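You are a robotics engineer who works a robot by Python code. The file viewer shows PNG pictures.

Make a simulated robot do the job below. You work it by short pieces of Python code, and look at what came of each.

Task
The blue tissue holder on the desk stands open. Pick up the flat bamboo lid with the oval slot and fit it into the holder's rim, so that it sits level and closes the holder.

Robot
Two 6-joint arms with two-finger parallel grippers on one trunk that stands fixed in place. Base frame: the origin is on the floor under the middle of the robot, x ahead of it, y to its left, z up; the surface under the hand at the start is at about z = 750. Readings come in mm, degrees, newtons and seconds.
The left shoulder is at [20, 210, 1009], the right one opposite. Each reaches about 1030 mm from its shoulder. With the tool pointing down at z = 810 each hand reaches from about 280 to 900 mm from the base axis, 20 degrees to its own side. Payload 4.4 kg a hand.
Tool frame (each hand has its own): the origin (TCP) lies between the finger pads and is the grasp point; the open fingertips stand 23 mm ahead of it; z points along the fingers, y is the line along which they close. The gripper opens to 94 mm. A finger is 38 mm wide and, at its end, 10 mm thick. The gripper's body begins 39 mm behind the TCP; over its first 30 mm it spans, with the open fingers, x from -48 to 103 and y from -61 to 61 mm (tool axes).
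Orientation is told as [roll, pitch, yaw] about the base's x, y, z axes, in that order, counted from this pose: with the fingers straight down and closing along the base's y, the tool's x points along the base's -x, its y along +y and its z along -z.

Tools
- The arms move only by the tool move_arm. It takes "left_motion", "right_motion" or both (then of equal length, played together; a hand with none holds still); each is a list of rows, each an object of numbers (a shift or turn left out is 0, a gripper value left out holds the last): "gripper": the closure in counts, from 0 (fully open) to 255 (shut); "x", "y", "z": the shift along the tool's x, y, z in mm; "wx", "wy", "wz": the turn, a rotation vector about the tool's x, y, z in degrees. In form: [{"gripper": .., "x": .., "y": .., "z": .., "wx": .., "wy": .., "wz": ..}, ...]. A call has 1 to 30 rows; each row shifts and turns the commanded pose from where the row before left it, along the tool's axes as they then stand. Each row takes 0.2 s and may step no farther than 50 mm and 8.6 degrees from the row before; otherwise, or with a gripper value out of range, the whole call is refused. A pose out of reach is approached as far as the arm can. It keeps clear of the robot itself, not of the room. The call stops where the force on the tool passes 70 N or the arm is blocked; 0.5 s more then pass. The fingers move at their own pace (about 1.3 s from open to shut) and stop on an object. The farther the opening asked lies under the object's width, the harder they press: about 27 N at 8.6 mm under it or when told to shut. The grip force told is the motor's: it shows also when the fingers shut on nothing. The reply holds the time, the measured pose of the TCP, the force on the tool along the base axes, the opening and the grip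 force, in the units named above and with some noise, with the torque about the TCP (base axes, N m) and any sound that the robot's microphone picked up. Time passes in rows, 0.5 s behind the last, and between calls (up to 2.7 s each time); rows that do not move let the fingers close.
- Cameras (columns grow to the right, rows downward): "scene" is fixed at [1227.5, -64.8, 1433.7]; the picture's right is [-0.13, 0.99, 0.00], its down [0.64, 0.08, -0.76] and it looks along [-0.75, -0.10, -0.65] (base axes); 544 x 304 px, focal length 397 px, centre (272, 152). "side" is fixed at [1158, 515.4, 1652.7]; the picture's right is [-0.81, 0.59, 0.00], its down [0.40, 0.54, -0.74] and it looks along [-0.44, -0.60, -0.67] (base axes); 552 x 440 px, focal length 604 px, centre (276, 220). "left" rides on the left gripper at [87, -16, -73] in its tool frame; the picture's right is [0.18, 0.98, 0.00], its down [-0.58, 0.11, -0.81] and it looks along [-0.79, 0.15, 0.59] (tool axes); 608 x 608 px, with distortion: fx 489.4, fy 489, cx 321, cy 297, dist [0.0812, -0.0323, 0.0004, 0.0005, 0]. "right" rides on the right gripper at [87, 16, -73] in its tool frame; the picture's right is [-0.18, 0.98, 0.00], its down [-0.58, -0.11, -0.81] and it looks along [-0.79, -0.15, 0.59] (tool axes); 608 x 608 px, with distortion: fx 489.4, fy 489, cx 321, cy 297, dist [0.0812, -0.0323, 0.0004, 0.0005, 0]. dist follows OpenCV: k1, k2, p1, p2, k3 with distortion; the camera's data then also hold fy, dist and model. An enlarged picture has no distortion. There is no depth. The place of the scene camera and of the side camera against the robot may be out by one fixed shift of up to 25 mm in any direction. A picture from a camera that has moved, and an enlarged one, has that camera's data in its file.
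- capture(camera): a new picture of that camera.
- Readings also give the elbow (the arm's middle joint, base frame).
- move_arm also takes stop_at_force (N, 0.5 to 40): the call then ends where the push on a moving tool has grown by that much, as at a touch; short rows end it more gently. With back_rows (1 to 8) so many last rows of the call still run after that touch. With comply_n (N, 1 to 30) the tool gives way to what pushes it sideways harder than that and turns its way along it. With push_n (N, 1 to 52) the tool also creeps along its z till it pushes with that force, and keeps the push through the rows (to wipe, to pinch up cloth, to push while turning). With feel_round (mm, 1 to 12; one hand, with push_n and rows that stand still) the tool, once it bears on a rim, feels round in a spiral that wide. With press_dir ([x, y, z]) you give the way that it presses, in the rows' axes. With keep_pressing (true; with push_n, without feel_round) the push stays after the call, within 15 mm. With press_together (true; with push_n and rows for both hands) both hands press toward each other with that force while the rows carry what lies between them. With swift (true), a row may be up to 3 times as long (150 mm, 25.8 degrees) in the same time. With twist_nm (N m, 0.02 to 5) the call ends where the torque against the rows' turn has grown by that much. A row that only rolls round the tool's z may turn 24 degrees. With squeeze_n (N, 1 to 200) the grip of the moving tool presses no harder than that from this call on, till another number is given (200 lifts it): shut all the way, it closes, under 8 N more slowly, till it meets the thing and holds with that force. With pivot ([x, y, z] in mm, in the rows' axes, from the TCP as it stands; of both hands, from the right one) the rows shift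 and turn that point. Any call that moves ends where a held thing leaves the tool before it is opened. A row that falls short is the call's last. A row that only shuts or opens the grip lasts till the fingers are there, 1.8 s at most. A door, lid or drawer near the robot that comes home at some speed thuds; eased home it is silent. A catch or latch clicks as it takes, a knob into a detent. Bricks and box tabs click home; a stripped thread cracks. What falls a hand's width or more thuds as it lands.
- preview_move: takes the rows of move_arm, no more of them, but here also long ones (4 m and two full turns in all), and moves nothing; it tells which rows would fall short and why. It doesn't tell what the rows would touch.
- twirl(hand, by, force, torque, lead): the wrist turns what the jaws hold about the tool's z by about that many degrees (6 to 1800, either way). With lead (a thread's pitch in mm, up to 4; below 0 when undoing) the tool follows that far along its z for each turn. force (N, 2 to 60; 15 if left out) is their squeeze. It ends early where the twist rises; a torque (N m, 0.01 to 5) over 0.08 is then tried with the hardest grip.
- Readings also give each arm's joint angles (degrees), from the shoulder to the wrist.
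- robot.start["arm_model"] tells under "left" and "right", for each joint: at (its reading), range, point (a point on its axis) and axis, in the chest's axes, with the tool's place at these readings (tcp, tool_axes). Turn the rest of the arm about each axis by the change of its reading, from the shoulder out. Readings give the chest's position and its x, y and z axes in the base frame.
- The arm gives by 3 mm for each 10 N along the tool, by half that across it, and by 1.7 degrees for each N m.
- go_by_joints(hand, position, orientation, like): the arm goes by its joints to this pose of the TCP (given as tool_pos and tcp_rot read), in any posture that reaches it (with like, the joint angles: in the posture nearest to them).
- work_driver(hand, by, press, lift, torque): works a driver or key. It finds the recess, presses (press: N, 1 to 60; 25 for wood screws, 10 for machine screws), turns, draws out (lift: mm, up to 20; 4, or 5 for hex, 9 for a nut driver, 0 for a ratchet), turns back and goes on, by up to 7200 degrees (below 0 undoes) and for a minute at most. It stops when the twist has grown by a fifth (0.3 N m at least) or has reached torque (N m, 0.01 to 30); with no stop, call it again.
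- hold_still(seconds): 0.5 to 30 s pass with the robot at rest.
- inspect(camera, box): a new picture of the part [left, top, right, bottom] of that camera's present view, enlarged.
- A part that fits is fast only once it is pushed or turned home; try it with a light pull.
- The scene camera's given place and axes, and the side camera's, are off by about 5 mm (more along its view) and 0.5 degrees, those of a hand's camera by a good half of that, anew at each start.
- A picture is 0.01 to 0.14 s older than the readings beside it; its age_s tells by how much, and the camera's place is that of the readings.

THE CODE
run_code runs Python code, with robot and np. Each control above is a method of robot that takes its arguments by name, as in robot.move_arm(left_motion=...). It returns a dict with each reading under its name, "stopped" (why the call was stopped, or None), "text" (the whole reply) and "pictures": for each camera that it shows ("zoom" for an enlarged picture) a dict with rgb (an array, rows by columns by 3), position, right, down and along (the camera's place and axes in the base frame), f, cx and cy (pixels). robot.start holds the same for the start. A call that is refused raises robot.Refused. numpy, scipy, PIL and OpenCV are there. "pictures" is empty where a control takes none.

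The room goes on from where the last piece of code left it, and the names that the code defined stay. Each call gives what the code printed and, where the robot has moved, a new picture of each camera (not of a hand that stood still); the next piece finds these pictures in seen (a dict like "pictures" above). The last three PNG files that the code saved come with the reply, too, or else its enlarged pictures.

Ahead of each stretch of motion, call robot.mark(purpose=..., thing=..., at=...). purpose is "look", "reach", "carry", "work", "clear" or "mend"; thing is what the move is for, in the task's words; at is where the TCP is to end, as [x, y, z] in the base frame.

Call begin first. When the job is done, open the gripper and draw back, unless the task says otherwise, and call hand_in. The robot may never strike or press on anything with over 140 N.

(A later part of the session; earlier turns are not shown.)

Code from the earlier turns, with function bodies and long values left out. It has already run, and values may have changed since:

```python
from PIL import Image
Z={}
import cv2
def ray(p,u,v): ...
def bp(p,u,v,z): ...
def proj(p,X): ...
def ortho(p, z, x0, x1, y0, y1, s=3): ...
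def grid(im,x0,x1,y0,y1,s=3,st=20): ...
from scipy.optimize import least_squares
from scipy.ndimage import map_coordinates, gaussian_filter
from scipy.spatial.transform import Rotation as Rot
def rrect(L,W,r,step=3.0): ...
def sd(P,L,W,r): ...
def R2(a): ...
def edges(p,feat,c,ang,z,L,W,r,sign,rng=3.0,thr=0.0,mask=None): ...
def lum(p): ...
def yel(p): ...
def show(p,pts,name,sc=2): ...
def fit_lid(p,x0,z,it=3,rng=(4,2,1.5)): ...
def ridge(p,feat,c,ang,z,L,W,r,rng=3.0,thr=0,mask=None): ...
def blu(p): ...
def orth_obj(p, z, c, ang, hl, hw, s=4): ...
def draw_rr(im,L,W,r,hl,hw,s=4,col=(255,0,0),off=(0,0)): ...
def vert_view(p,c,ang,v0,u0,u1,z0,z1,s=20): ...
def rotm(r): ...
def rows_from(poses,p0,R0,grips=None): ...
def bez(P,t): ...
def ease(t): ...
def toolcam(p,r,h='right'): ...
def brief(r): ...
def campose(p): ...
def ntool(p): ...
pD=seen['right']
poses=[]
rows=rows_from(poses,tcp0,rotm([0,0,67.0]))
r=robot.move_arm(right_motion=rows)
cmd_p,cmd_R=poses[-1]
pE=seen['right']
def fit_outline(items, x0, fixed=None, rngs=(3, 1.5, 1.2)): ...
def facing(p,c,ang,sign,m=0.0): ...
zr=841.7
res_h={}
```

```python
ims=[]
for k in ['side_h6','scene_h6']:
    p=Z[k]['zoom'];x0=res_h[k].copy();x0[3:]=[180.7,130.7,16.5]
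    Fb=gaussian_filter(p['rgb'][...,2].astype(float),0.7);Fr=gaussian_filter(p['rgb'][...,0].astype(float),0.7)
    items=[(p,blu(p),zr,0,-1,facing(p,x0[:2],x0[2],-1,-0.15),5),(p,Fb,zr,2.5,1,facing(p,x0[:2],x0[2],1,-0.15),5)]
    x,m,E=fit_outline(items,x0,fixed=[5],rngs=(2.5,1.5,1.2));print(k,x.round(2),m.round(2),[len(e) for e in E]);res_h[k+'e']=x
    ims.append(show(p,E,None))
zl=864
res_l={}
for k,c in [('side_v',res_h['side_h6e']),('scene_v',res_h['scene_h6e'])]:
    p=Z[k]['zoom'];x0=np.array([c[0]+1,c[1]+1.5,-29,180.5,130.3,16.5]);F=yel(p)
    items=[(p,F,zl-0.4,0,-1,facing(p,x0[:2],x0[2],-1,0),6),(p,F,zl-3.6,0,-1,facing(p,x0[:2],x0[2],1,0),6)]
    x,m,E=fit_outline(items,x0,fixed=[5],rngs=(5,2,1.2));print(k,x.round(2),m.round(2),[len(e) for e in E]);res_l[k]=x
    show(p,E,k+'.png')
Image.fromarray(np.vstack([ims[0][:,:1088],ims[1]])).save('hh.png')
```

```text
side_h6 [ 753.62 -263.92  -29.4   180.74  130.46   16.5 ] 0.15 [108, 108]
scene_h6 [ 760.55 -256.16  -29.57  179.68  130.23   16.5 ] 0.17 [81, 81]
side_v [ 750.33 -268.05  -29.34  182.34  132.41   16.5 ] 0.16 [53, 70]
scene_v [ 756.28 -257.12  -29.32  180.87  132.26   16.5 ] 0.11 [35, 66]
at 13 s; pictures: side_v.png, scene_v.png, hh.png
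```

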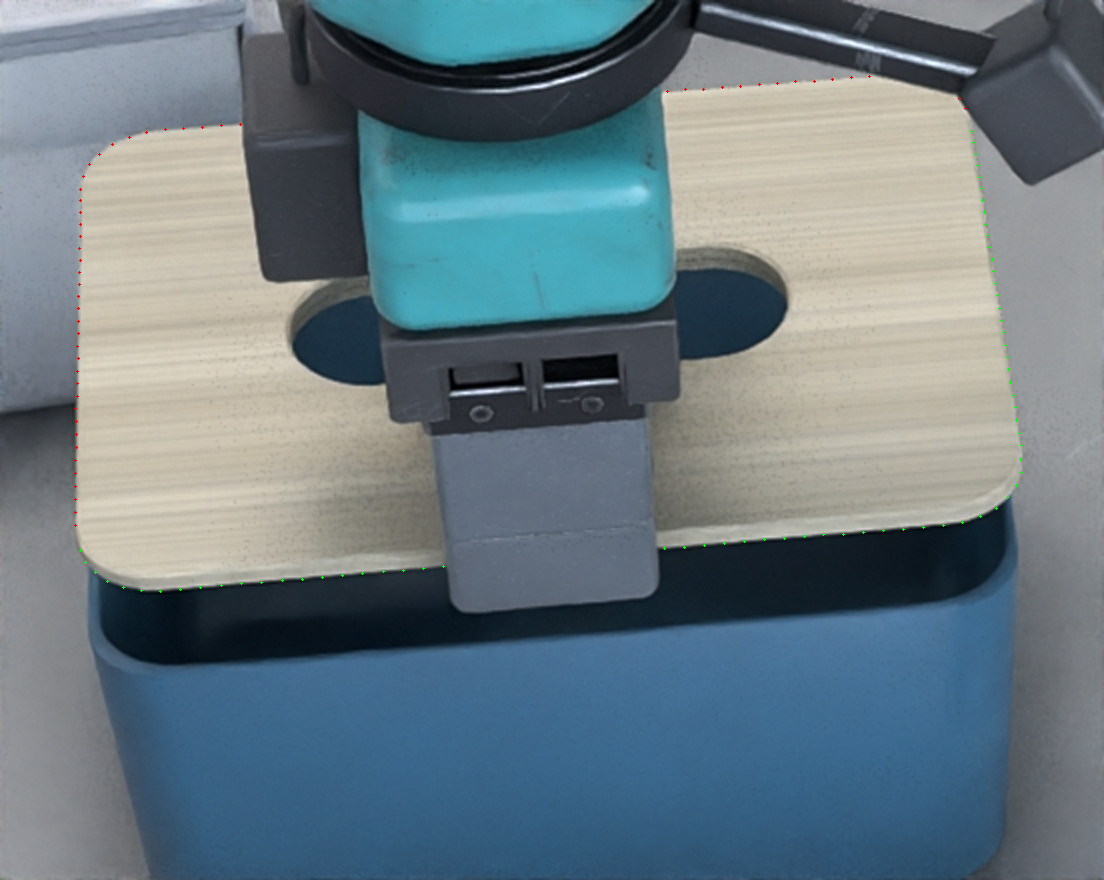

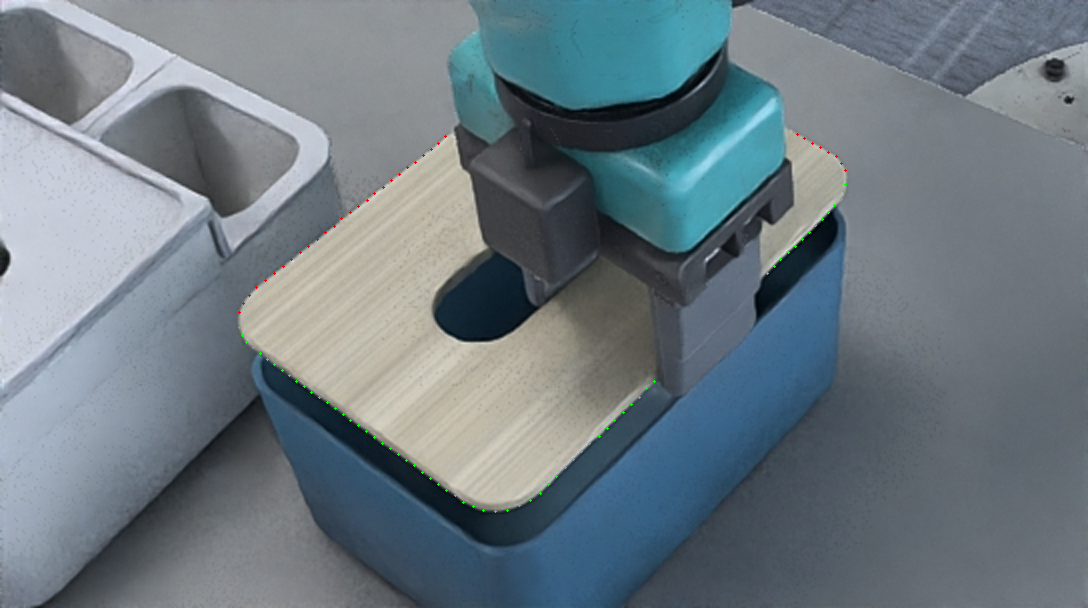

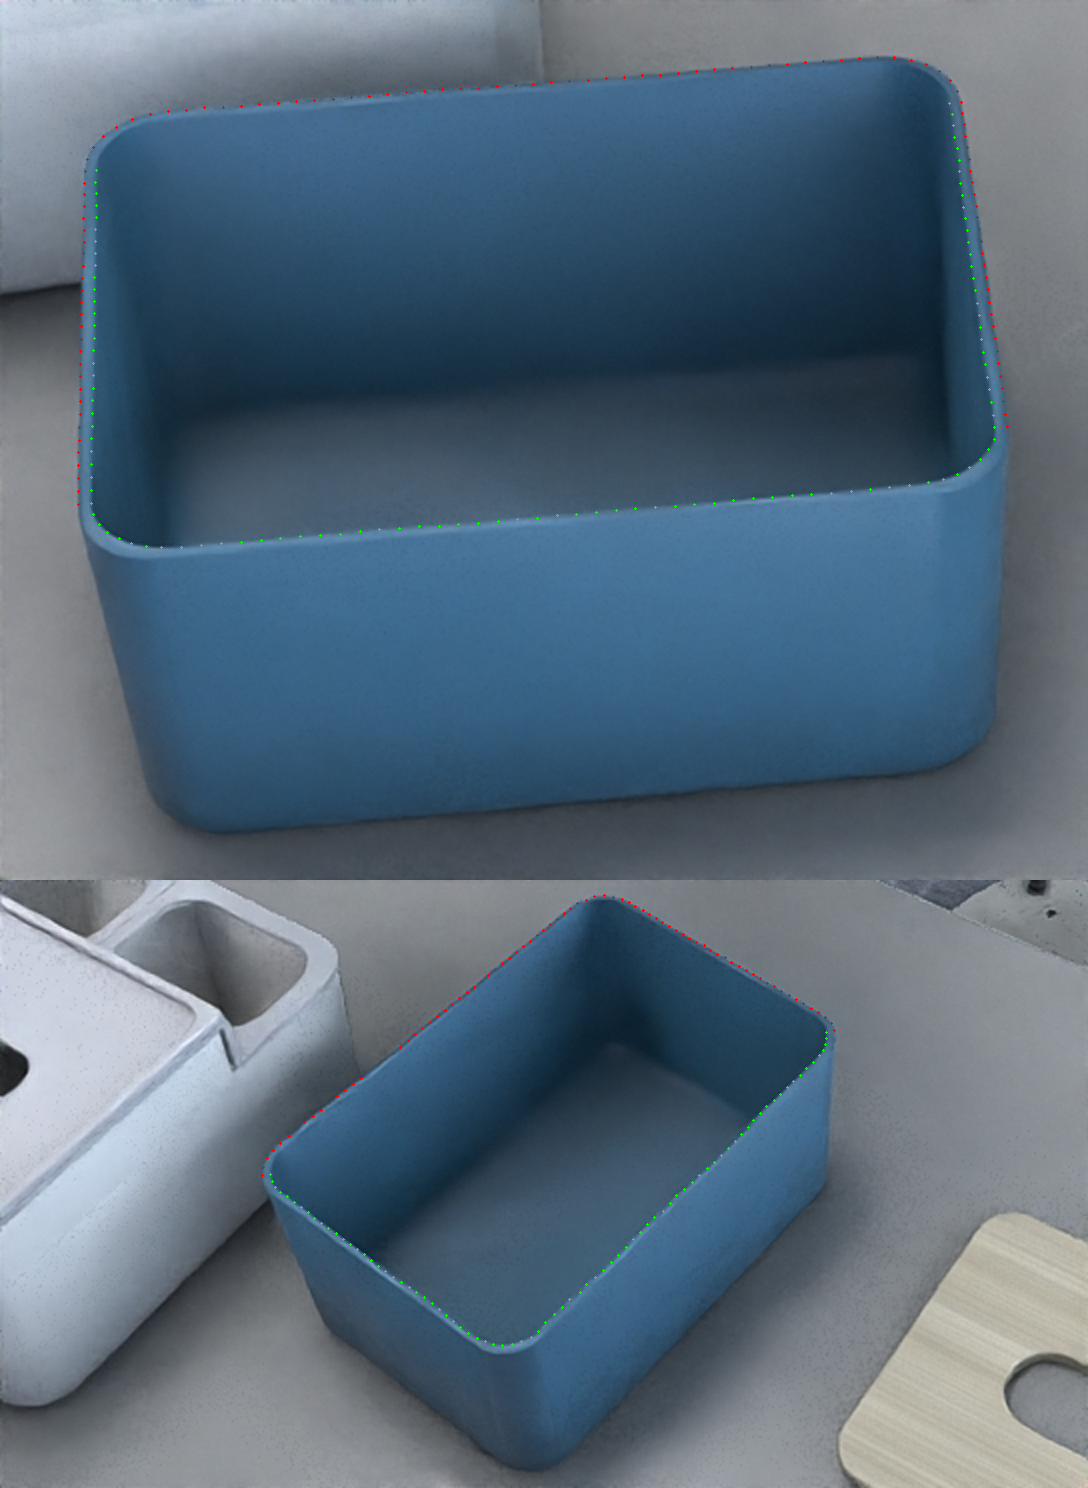

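```python
tD,RD=campose(pD);tE,RE=campose(pE)
print(tD.round(1),tE.round(1))
n_tool=RD.T@np.array([0,0,1.]);n=RE@n_tool;print('lid normal now',n, np.degrees(n[:2]))
def eul(R): return Rot.from_matrix(R@np.diag([-1.,1,-1])).as_euler('xyz',degrees=True).round(2)
print(eul(RD),eul(RE))
lev=Rot.from_rotvec(np.cross(n,[0,0,1.])).as_matrix()
dR=Rot.from_euler('z',-0.13,degrees=True).as_matrix()@lev
lidc=tE+RE@np.array([-1,-40.7,19.5])
dT=np.array([0.8,-0.45,-16.5])
tgt=lidc+dT+dR@(tE-lidc)
print(tgt-tE, Rot.from_matrix(dR).as_rotvec(degrees=True))
fr=[0.25,0.55,0.8,0.93,1.0]
poses=[(tE+(tgt-tE)*f,Rot.from_rotvec(Rot.from_matrix(dR).as_rotvec()*f).as_matrix()@RE) for f in fr]
rows=rows_from(poses,tE,RE)
robot.mark(purpose='carry',thing='bamboo lid',at=[float(v) for v in tgt])
r=robot.move_arm(right_motion=rows,stop_at_force=4);brief(r)
Z['side_w']=robot.inspect(camera='side',box=[152,190,264,280])['pictures']
Z['scene_w']=robot.inspect(camera='scene',box=[138,172,264,284])['pictures']
Z['scene_w2']=robot.inspect(camera='scene',box=[138,215,238,275])['pictures']
```

```text
[753.  -36.6 772.9] [ 752.9 -232.5  880.4]
lid normal now [-0.00438265  0.00700734  1.00005061] [-0.2511073   0.40149081]
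[4.000e-02 3.100e-01 6.694e+01] [ -0.19  -0.11 -28.85]
[  0.96702526  -0.62913956 -16.32919117] [ 0.40177551  0.25065172 -0.12999926]
stopped: None
time: 14.7
right_tool_pos: [755.9, -233.3, 862.4]
right_tcp_rot: [0.1, 0.6, -29.2]
right_wrist_force: [0.7, -0.2, -1.3]
right_wrist_torque: [0.02, -0.01, 0.0]
right_grip_width: 48.0
right_grip_force: 15.5
right_joint angles: [-3.9, 55.8, 0.0, 75.5, -24.7, 53.3, 49.0]
right_elbow: [429.7, -262.9, 1233.3]
right joints allow a turn about the tool's z of: [120.0, -220.0]
at 15 s; pictures: scene, right, side, 033_zoom.png, 034_zoom.png, 035_zoom.png
```

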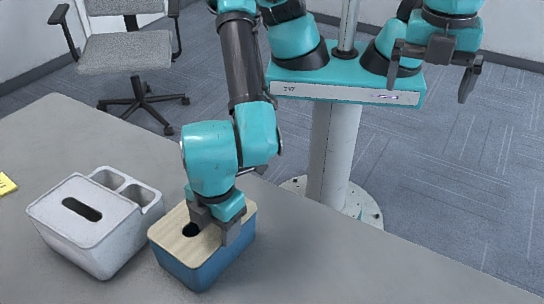

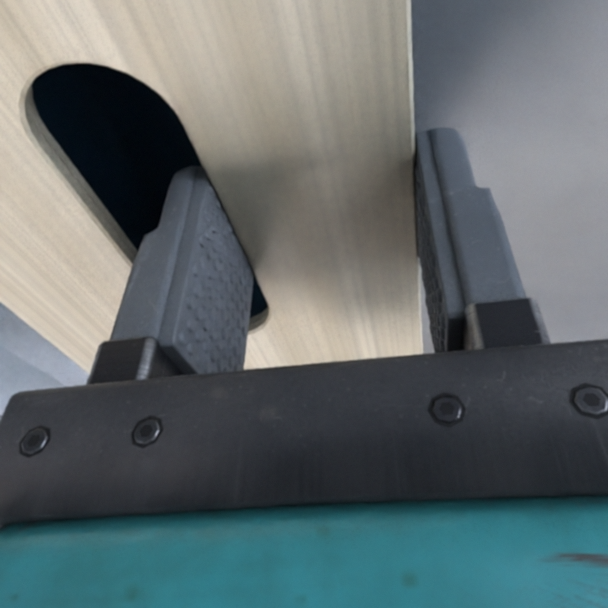

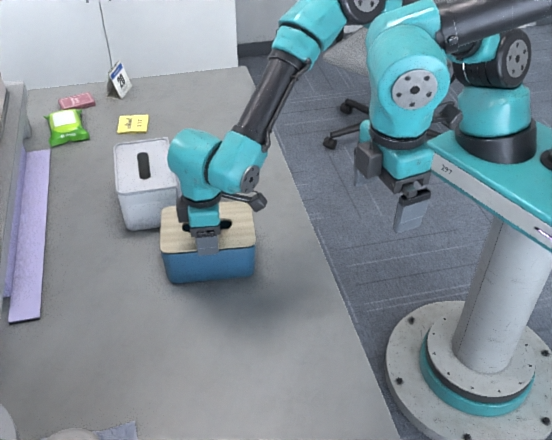

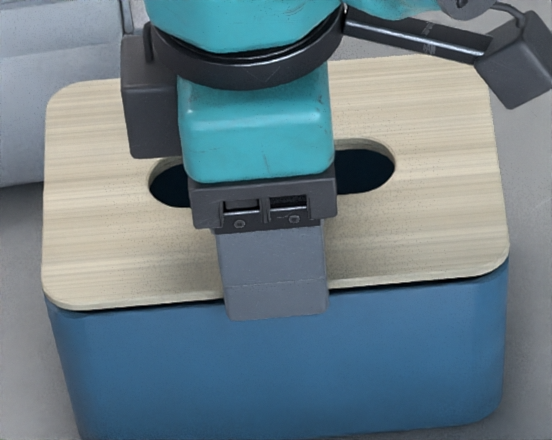

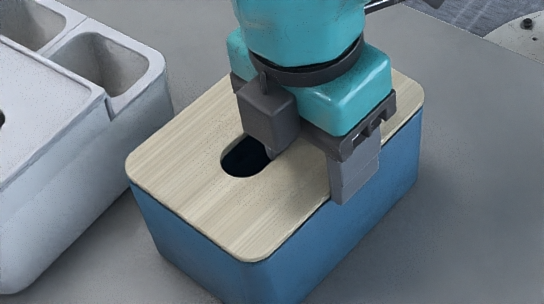

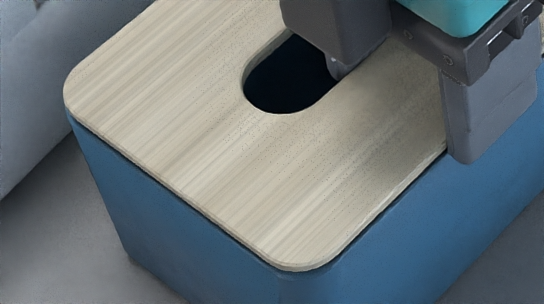

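```python
pF=seen['right'];tF,RF=campose(pF);print(tF.round(1),eul(RF))
def rel(ks,kc,zl,x0s=None,verbose=True,tag=None):
    out=[]
    for k,hk in [(ks,'side_h6e'),(kc,'scene_h6e')]:
        p=Z[k]['zoom'];h=res_h[hk]
        g=(p['position'][:2]-h[:2])/(p['position'][2]-zr)
        hc=h[:2]+g*(837.2-zr)
        x0=np.array([*hc,-29.4,181,131.3,16.5]);F=yel(p)
        items=[(p,F,zl-0.4,0,-1,facing(p,x0[:2],x0[2],-1,0),6),(p,F,zl-3.6,0,-1,facing(p,x0[:2],x0[2],1,0),6)]
        x,m,E=fit_outline(items,x0,fixed=[5],rngs=(4,2,1.2))
        print(k,x.round(2),m.round(2),'off',(x[:2]-hc).round(2),'dang',round(x[2]-h[2],2))
        out.append((x[:2]-hc,g))
    (a,ga),(b,gb)=out
    d=((b-a)@(ga-gb))/((ga-gb)@(ga-gb))
    o1,o2=a+ga*d,b+gb*d
    print('lid top over rim',round(zl+d-837.2,2),'offsets',o1.round(2),o2.round(2),'in holder axes',((o1+o2)/2@R2(-29.3)).round(2))
    return (o1+o2)/2,zl+d-837.2
o,h=rel('side_v','scene_v',864)
o,h=rel('side_w','scene_w',846.5)
```

```text
[ 755.4 -233.3  862.1] [  0.07   0.66 -29.39]
side_v [ 750.34 -268.05  -29.34  182.35  132.41   16.5 ] 0.16 off [-1.04  0.19] dang 0.06
scene_v [ 756.29 -257.12  -29.31  180.85  132.26   16.5 ] 0.1 off [-0.71  0.49] dang 0.26
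lid top over rim 26.99 offsets [-0.95  0.38] [-0.56  0.55] in holder axes [-0.88  0.03]
side_w [ 751.42 -267.06  -29.17  182.12  132.01   16.5 ] 0.09 off [0.04 1.18] dang 0.23
scene_w [ 757.14 -256.51  -29.42  182.18  132.76   16.5 ] 0.14 off [0.14 1.1 ] dang 0.15
lid top over rim 9.14 offsets [-0.04  1.03] [0.01 1.05] in holder axes [-0.52  0.9 ]
at 15 s; pictures: none, as the robot has not moved
```

```python
n=RF@n_tool
lev=Rot.from_rotvec(0.7*np.cross(n,[0,0,1.])).as_matrix()
dR=Rot.from_euler('z',-0.15,degrees=True).as_matrix()@lev
lidc=tF+RF@np.array([-1,-40.7,19.5])
t1=lidc+np.array([0,-0.95,0])+dR@(tF-lidc)
poses=[(t1-[0,0,d],dR@RF) for d in (0.3,0.8,1.6,2.4,3.2,4,4.8,5.6,6.4,7.2,8.0,8.8)]
rows=rows_from(poses,tF,RF)
robot.mark(purpose='carry',thing='bamboo lid',at=[float(t1[0]),float(t1[1]),856.7])
r=robot.move_arm(right_motion=rows,stop_at_force=5);brief(r)
Z['side_x']=robot.inspect(camera='side',box=[152,190,264,280])['pictures']
Z['scene_x']=robot.inspect(camera='scene',box=[138,172,264,284])['pictures']
Z['scene_x2']=robot.inspect(camera='scene',box=[138,215,238,275])['pictures']
o,h=rel('side_x','scene_x',842)
```

```text
stopped: stopped in row 6 (right hand): the force on the tool changed by as much as was asked; the commanded pose now lies on the row's line, as far along as the tool got
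time: 16.5
right_tool_pos: [756.2, -236.1, 860.2]
right_tcp_rot: [0.1, 0.5, -29.2]
right_wrist_force: [-0.1, 0.4, -0.1]
right_wrist_torque: [0.04, -0.09, -0.02]
right_grip_width: 48.0
right_grip_force: 14.4
right_joint angles: [-3.8, 55.9, 0.0, 75.5, -24.8, 53.1, 48.9]
right_elbow: [429.7, -262.9, 1233.3]
right joints allow a turn about the tool's z of: [120.0, -220.0]
stopped in row 6 (right hand): the force on the tool changed by as much as was asked; the commanded pose now lies on the row's line, as far along as the tool got
side_x [ 752.22 -268.04  -29.38  182.8   129.24   16.5 ] 0.09 off [0.85 0.2 ] dang 0.02
scene_x [ 755.12 -258.7   -29.57  182.72  133.45   16.5 ] 0.11 off [-1.88 -1.09] dang 0.0
lid top over rim 4.73 offsets [0.82 0.13] [-1.93 -1.12] in holder axes [-0.25 -0.7 ]
at 16 s; pictures: scene, side, 038_zoom.png, 039_zoom.png, 040_zoom.png
```

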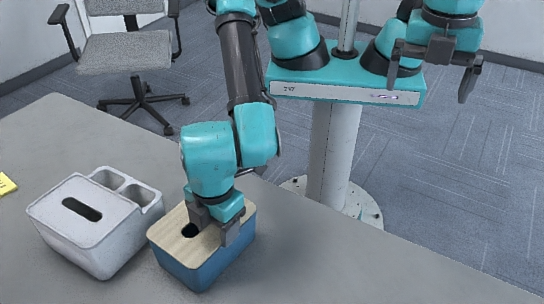

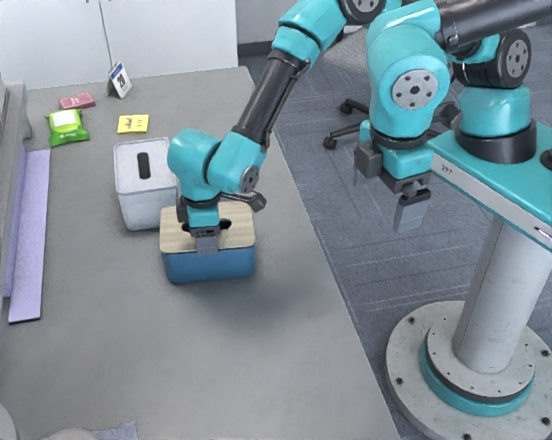

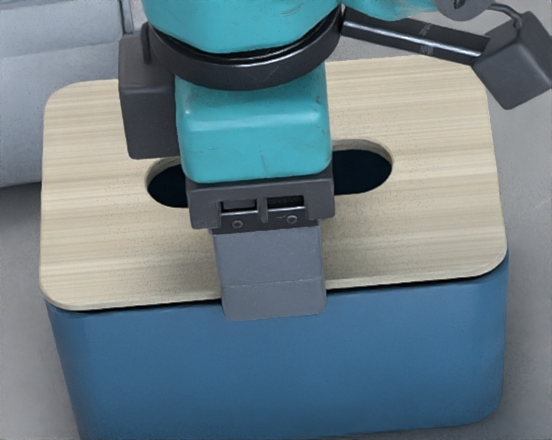

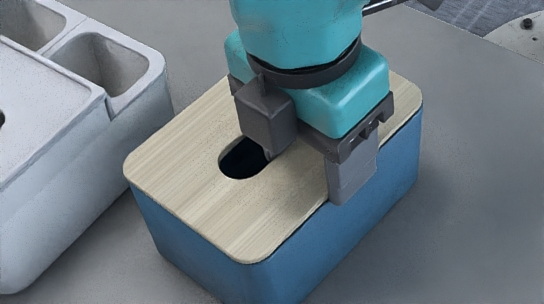

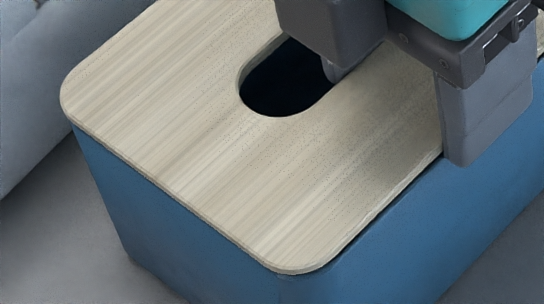

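```python
pG=robot.capture(camera='right')['pictures']['right'];tG,RG=campose(pG);print(tG.round(2),eul(RG),(tG-tF).round(2),((tG-tF)[:2]@R2(-29.3)).round(2))
a=cv2.cvtColor(pF['rgb'],cv2.COLOR_RGB2GRAY);b=cv2.cvtColor(pG['rgb'],cv2.COLOR_RGB2GRAY)
Image.fromarray(np.dstack([a,b,b])).save('diff.png')
for zl in (843,844.5,846):
    o,h=rel('side_x','scene_x',zl)
for n_,(k1,k2) in enumerate([('side_w','side_x'),('scene_w','scene_x')]):
    a=cv2.cvtColor(Z[k1]['zoom']['rgb'],cv2.COLOR_RGB2GRAY);b=cv2.cvtColor(Z[k2]['zoom']['rgb'],cv2.COLOR_RGB2GRAY)
    Image.fromarray(cv2.resize(np.dstack([a,b,b]),None,fx=2,fy=2,interpolation=cv2.INTER_CUBIC)).save('d%d.png'%n_)
```

```text
[ 754.92 -234.33  862.25] [  0.11   0.68 -29.33] [-0.44 -1.    0.17] [ 0.1  -1.09]
side_x [ 751.27 -269.63  -29.32  182.53  134.98   16.5 ] 0.1 off [-0.11 -1.39] dang 0.08
scene_x [ 755.92 -258.38  -29.57  182.39  133.23   16.5 ] 0.11 off [-1.08 -0.77] dang 0.0
lid top over rim 7.18 offsets [ 0.58 -0.07] [ 0.01 -0.33] in holder axes [ 0.35 -0.03]
side_x [ 752.03 -268.17  -29.32  182.19  134.72   16.5 ] 0.1 off [0.65 0.07] dang 0.08
scene_x [ 757.11 -257.9   -29.56  181.93  132.88   16.5 ] 0.11 off [ 0.11 -0.29] dang 0.01
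lid top over rim 7.16 offsets [ 0.58 -0.07] [ 0.   -0.33] in holder axes [ 0.35 -0.03]
side_x [ 752.78 -266.72  -29.32  181.85  134.47   16.5 ] 0.1 off [1.4  1.52] dang 0.08
scene_x [ 758.32 -257.41  -29.57  181.45  132.54   16.5 ] 0.11 off [1.32 0.2 ] dang 0.01
lid top over rim 7.14 offsets [ 0.58 -0.08] [ 0.01 -0.34] in holder axes [ 0.36 -0.04]
at 16 s; pictures: diff.png, d0.png, d1.png
```

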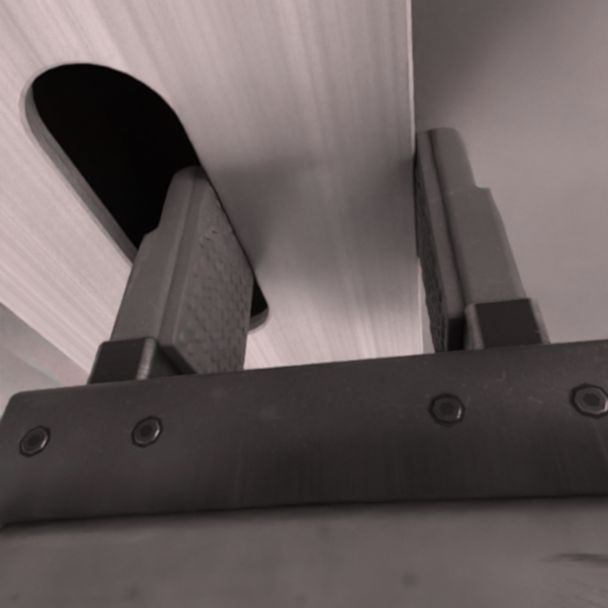

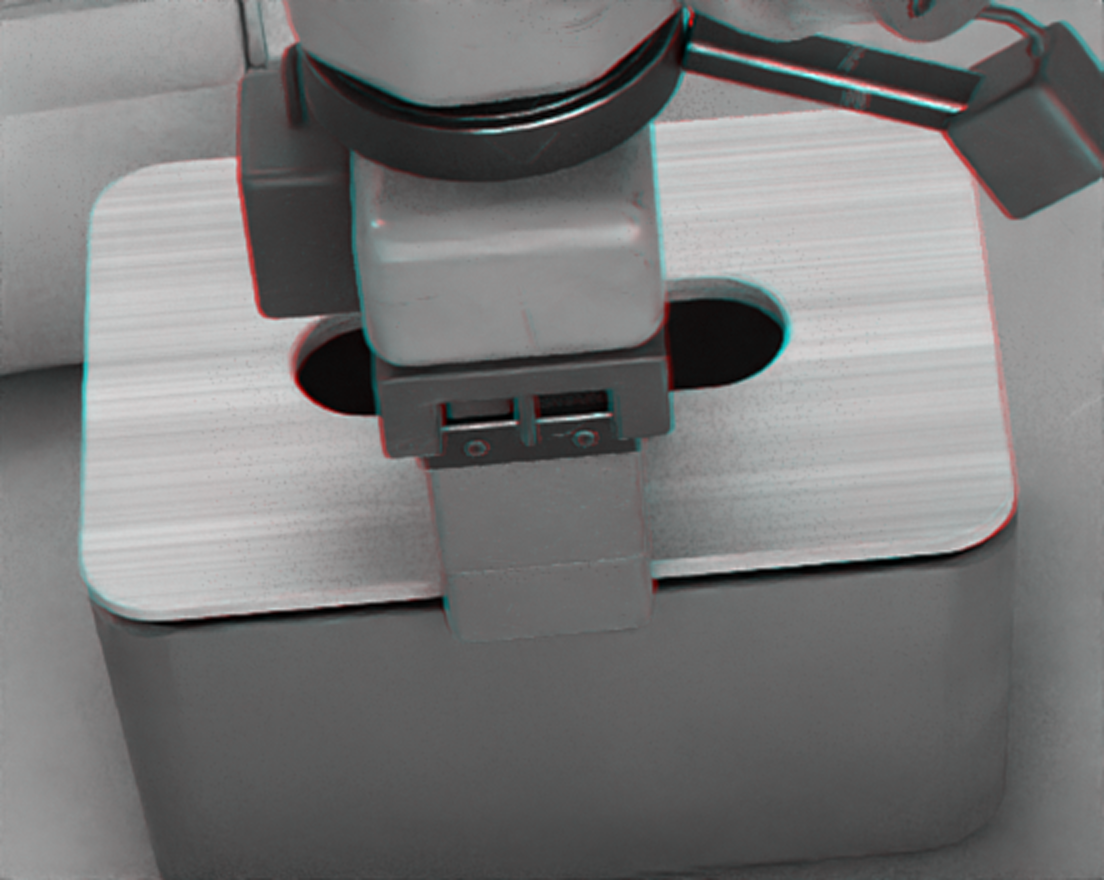

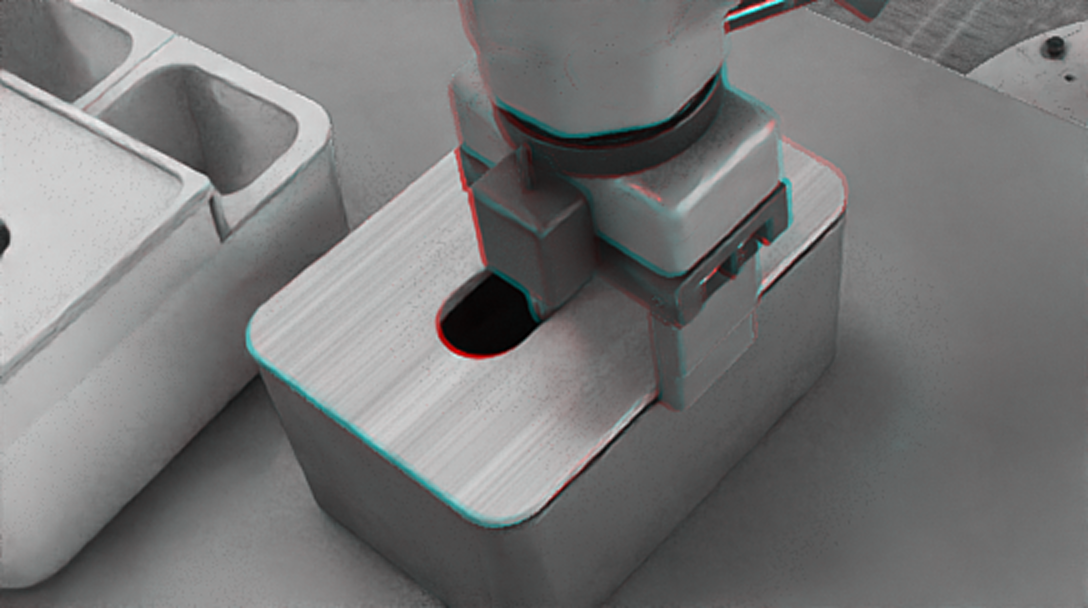

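```python
def big(k,sc=2): return cv2.resize(Z[k]['zoom']['rgb'],None,fx=sc,fy=sc,interpolation=cv2.INTER_CUBIC)
Z['sA']=robot.inspect(camera='side',box=[150,222,210,270])['pictures']
Z['sB']=robot.inspect(camera='side',box=[205,215,265,263])['pictures']
Z['cA']=robot.inspect(camera='scene',box=[165,235,245,280])['pictures']
Z['cB']=robot.inspect(camera='scene',box=[205,192,285,237])['pictures']
Z['cC']=robot.inspect(camera='scene',box=[125,212,205,257])['pictures']
Image.fromarray(np.hstack([big('sA',1.6),big('sB',1.6)])).save('s.png')
Image.fromarray(np.vstack([np.hstack([big('cC',1.6),big('cB',1.6)]),np.hstack([big('cA',1.6),big('cA',1.6)*0])])).save('c.png')
```

```text
at 16 s; pictures: s.png, c.png
```

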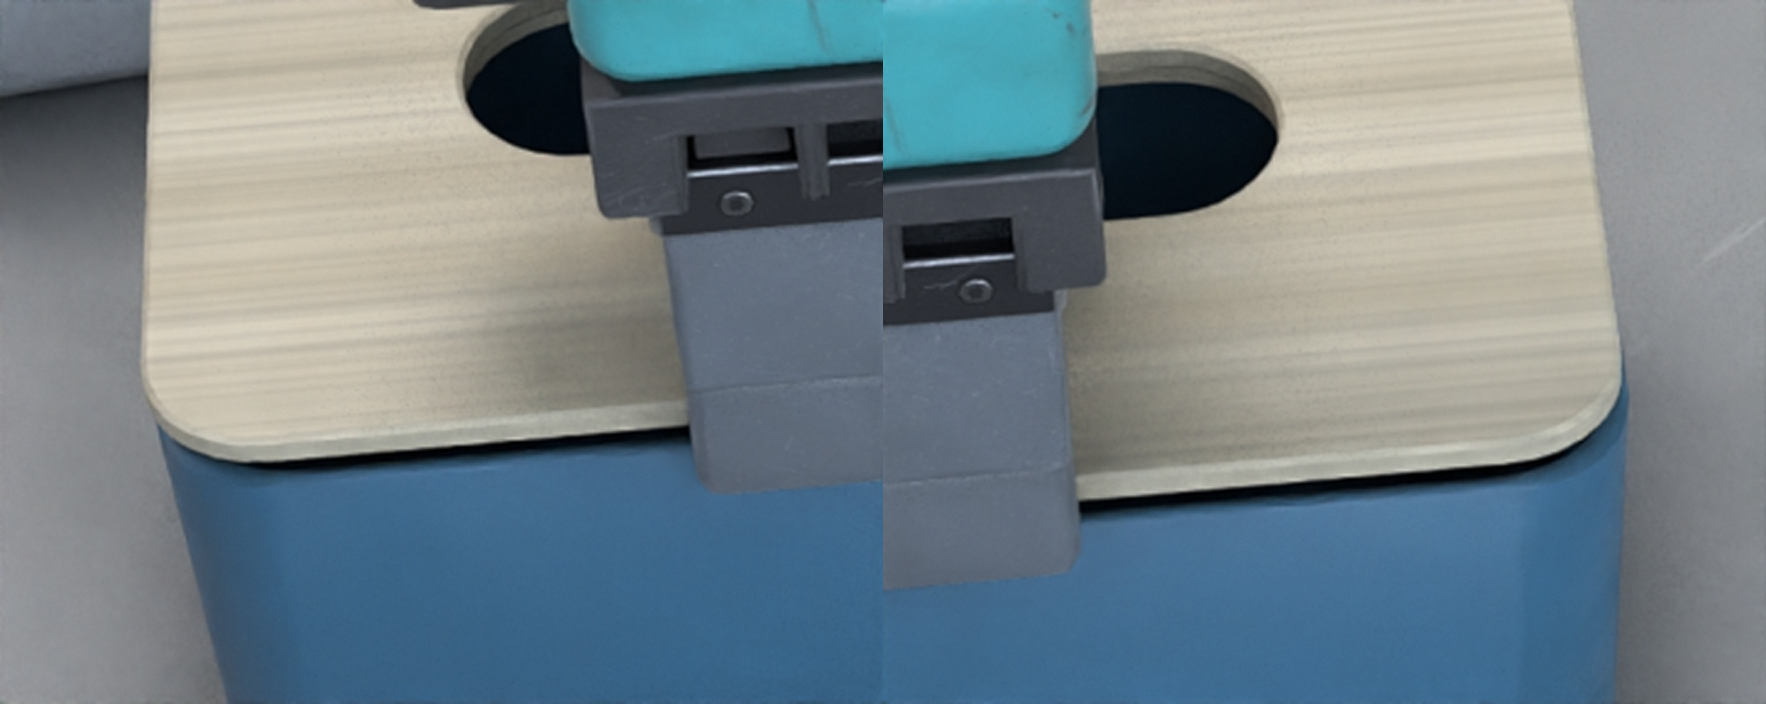

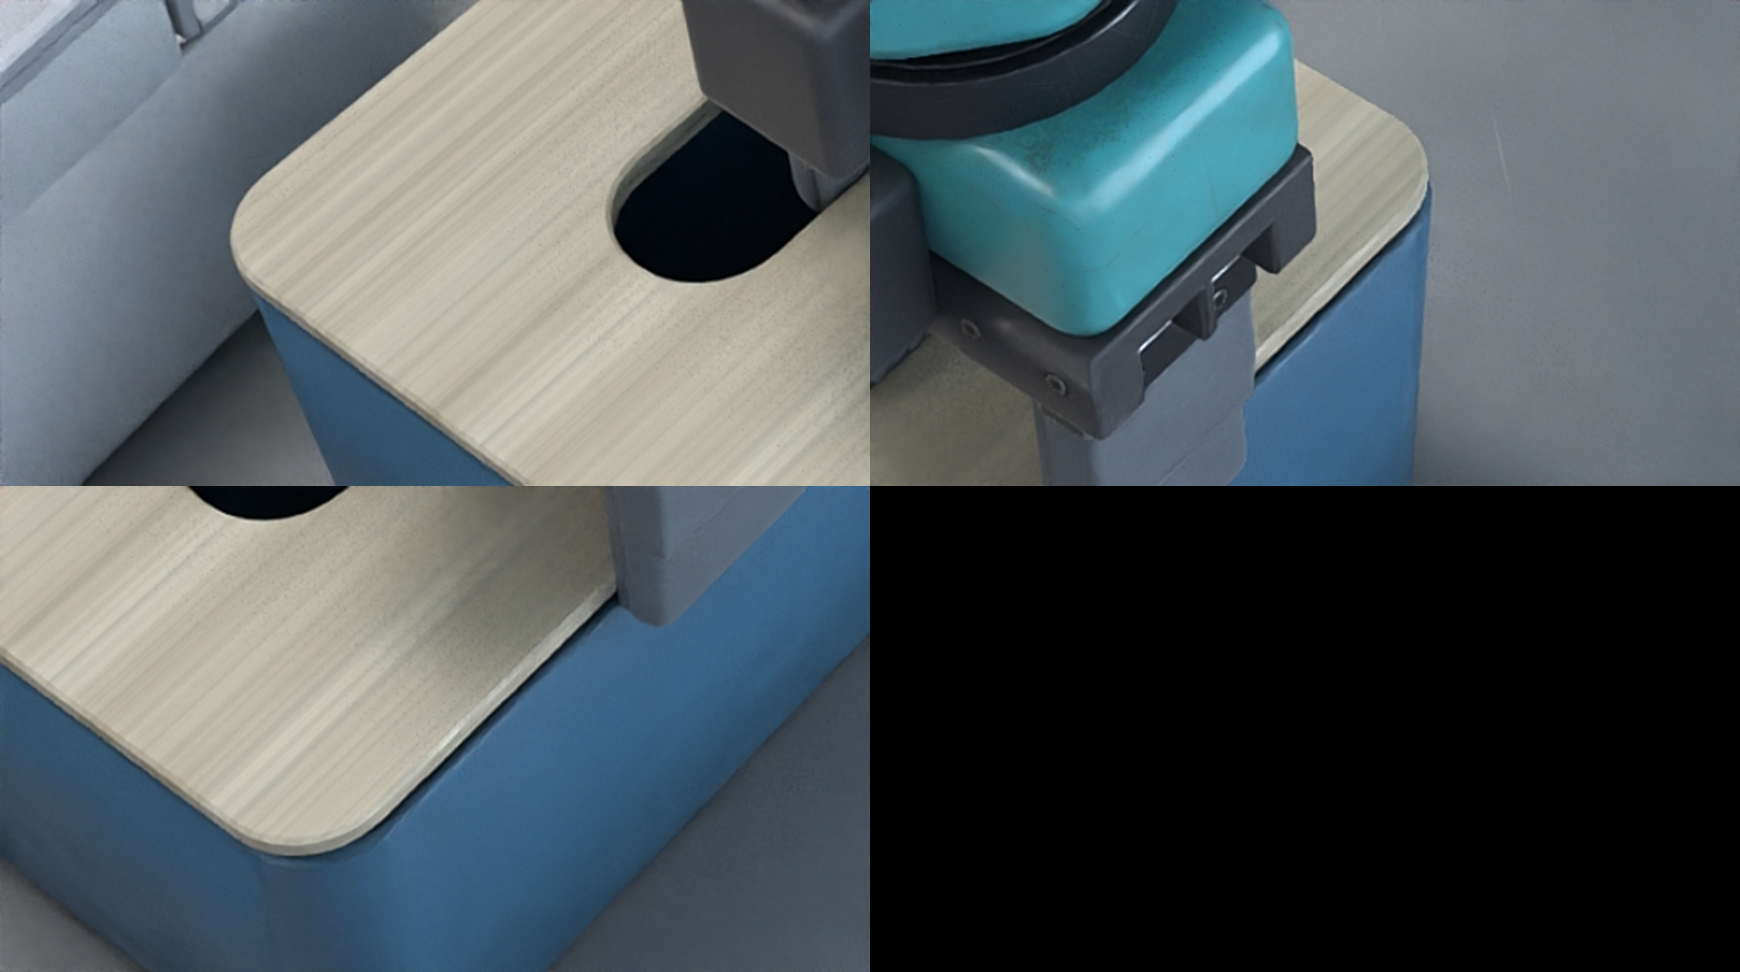

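```python
ZR=837.2
def hpose(cam):
    h=res_h[cam+'_h6e'];p=Z[cam+'_h6']['zoom'];g=(p['position'][:2]-h[:2])/(p['position'][2]-zr)
    return h[:2]+g*(ZR-zr),h[2]
def profile(k,cam,side,a0,a1,lo=-14,hi=8):
    p=Z[k]['zoom'];c,an=hpose(cam)
    ts=np.arange(lo,hi,0.05);As=np.linspace(a0,a1,80);T,A=np.meshgrid(ts,As)
    P={'+v':(A,65.5+T),'-v':(A,-65.5-T),'+u':(90.7+T,A),'-u':(-90.7-T,A)}[side]
    P=np.stack(P,-1)@R2(an).T+c
    uv=proj(p,np.concatenate([P,np.full(T.shape+(1,),ZR)],-1)).astype(np.float32)-0.5
    im=cv2.remap(np.ascontiguousarray(p['rgb']),uv[...,0],uv[...,1],cv2.INTER_CUBIC).astype(float).mean(0)
    d=(p['position'][:2]-P[40,280])@R2(an)/(p['position'][2]-ZR)
    g={'+v':d[1],'-v':-d[1],'+u':d[0],'-u':-d[0]}[side]
    return ts,im,g
def plot(items,name):
    Hh=150;can=np.full((Hh*len(items),1000,3),255,np.uint8)
    for i,(lab,ser) in enumerate(items):
        for j,(ts,im,g) in enumerate(ser):
            X=(ts-ts[0])/(ts[-1]-ts[0])*999
            for ch,col in [(0,[(255,0,0),(255,170,170)][j]),(2,[(0,0,255),(150,190,255)][j])]:
                cv2.polylines(can,[np.c_[X,Hh*(i+1)-5-im[:,ch]*0.6].astype(np.int32)],False,col,1,cv2.LINE_AA)
        for t in range(int(ts[0]),int(ts[-1])+1):
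            x=int((t-ts[0])/(ts[-1]-ts[0])*999);cv2.line(can,(x,Hh*(i+1)-5),(x,Hh*(i+1)),(0,0,0));cv2.putText(can,str(t),(x-5,Hh*(i+1)-7),0,0.3,(0,0,0))
        cv2.putText(can,lab+' g=%.2f'%ser[0][2],(5,Hh*i+12),0,0.45,(0,0,0))
    Image.fromarray(can).save(name)
plot([('side +v far',[profile('sA','side','+v',35,70),profile('side_h6','side','+v',35,70)]),
      ('side +v near',[profile('sB','side','+v',-70,-35),profile('side_h6','side','+v',-70,-35)]),
      ('side +u',[profile('sA','side','+u',5,45),profile('side_h6','side','+u',5,45)]),
      ('side -u',[profile('sB','side','-u',5,45),profile('side_h6','side','-u',5,45)]),
      ('side -v',[profile('side_x','side','-v',55,72,-6,16),profile('side_h6','side','-v',55,72,-6,16)])],'p1.png')
plot([('scene +v far',[profile('cA','scene','+v',35,70),profile('scene_h6','scene','+v',35,70)]),
      ('scene +v near',[profile('cB','scene','+v',-70,-40),profile('scene_h6','scene','+v',-70,-40)]),
      ('scene +u left',[profile('cA','scene','+u',5,45),profile('scene_h6','scene','+u',5,45)]),
      ('scene +u right',[profile('cC','scene','+u',-45,-5),profile('scene_h6','scene','+u',-45,-5)]),
      ('scene -v',[profile('cC','scene','-v',30,70,-6,16),profile('scene_h6','scene','-v',30,70,-6,16)]),
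      ('scene -u',[profile('cB','scene','-u',35,48,-6,16),profile('scene_h6','scene','-u',35,48,-6,16)])],'p2.png')
```

```text
at 16 s; pictures: p1.png, p2.png
```

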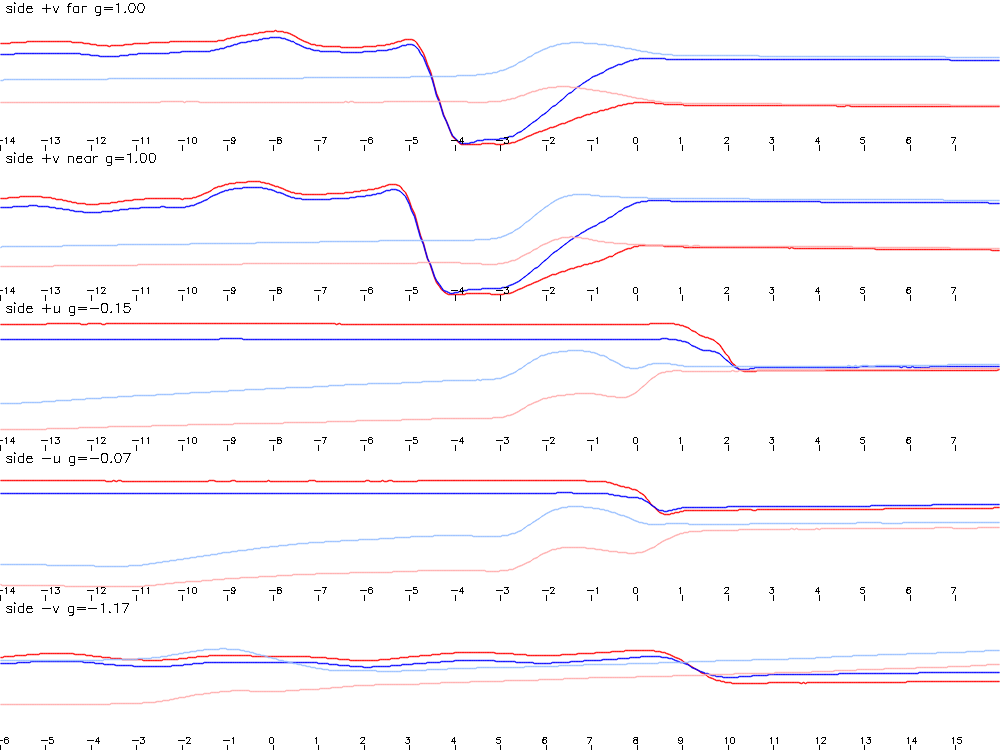

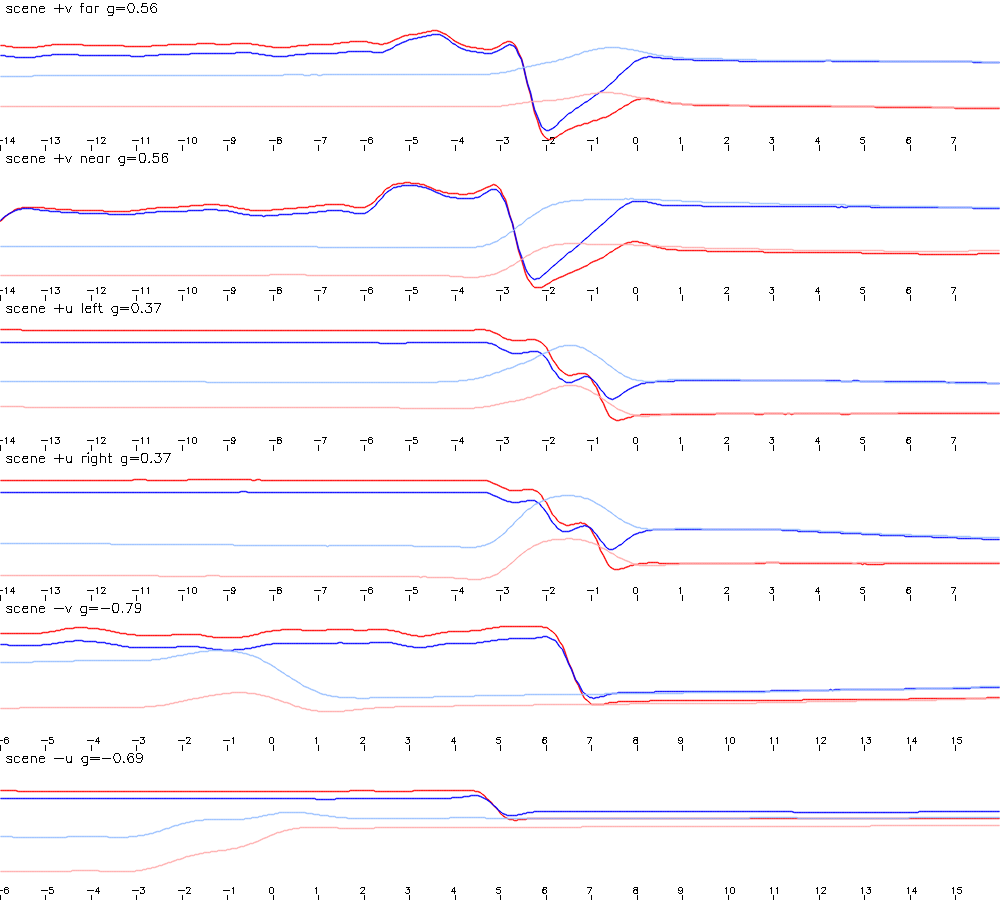

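```python
def profile2(k,cam,pts_fn,a0,a1,lo,hi,z):
    p=Z[k]['zoom'];c,an=hpose(cam)
    ts=np.arange(lo,hi,0.05);T,A=np.meshgrid(ts,np.linspace(a0,a1,40))
    P=np.stack(pts_fn(A,T),-1)@R2(an).T+c
    uv=proj(p,np.concatenate([P,np.full(T.shape+(1,),z)],-1)).astype(np.float32)-0.5
    im=cv2.remap(np.ascontiguousarray(p['rgb']),uv[...,0],uv[...,1],cv2.INTER_CUBIC).astype(float).mean(0)
    d=(p['position'][:2]-P[20,len(ts)//2])@R2(an)/(p['position'][2]-z)
    return ts,im,d[1]
plot([('slot wall side',[profile2('sB','side',lambda A,T:(A,-16.5+T),-33,-29,-6,16,ZR+8.4)]),
      ('hover edge side',[profile2('side_v','side',lambda A,T:(A,65.5+T),35,70,-6,16,ZR+27)]),
      ('2mm edge side',[profile2('side_w','side',lambda A,T:(A,65.5+T),35,70,-14,8,ZR)]),
      ('2mm edge scene',[profile2('scene_w2','scene',lambda A,T:(A,65.5+T),35,70,-14,8,ZR)])],'p1.png')
Z['fing']=robot.inspect(camera='right',box=[365,90,505,230])['pictures']
Image.fromarray(big('fing',1.5)).save('f.png')
r=robot.hold_still(seconds=0.5);brief(r)
```

```text
stopped: None
time: 17.0
right_tool_pos: [756.2, -236.1, 860.2]
right_tcp_rot: [0.1, 0.5, -29.2]
right_wrist_force: [-0.8, -1.4, 0.0]
right_mean force: [-0.67, -0.72, 0.71]
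right_wrist_torque: [0.06, -0.05, 0.0]
right_grip_width: 48.0
right_grip_force: 14.6
right_joint angles: [-3.8, 55.9, 0.0, 75.5, -24.8, 53.1, 49.0]
right_elbow: [429.7, -262.9, 1233.3]
at 17 s; pictures: scene, side, p1.png, f.png
```

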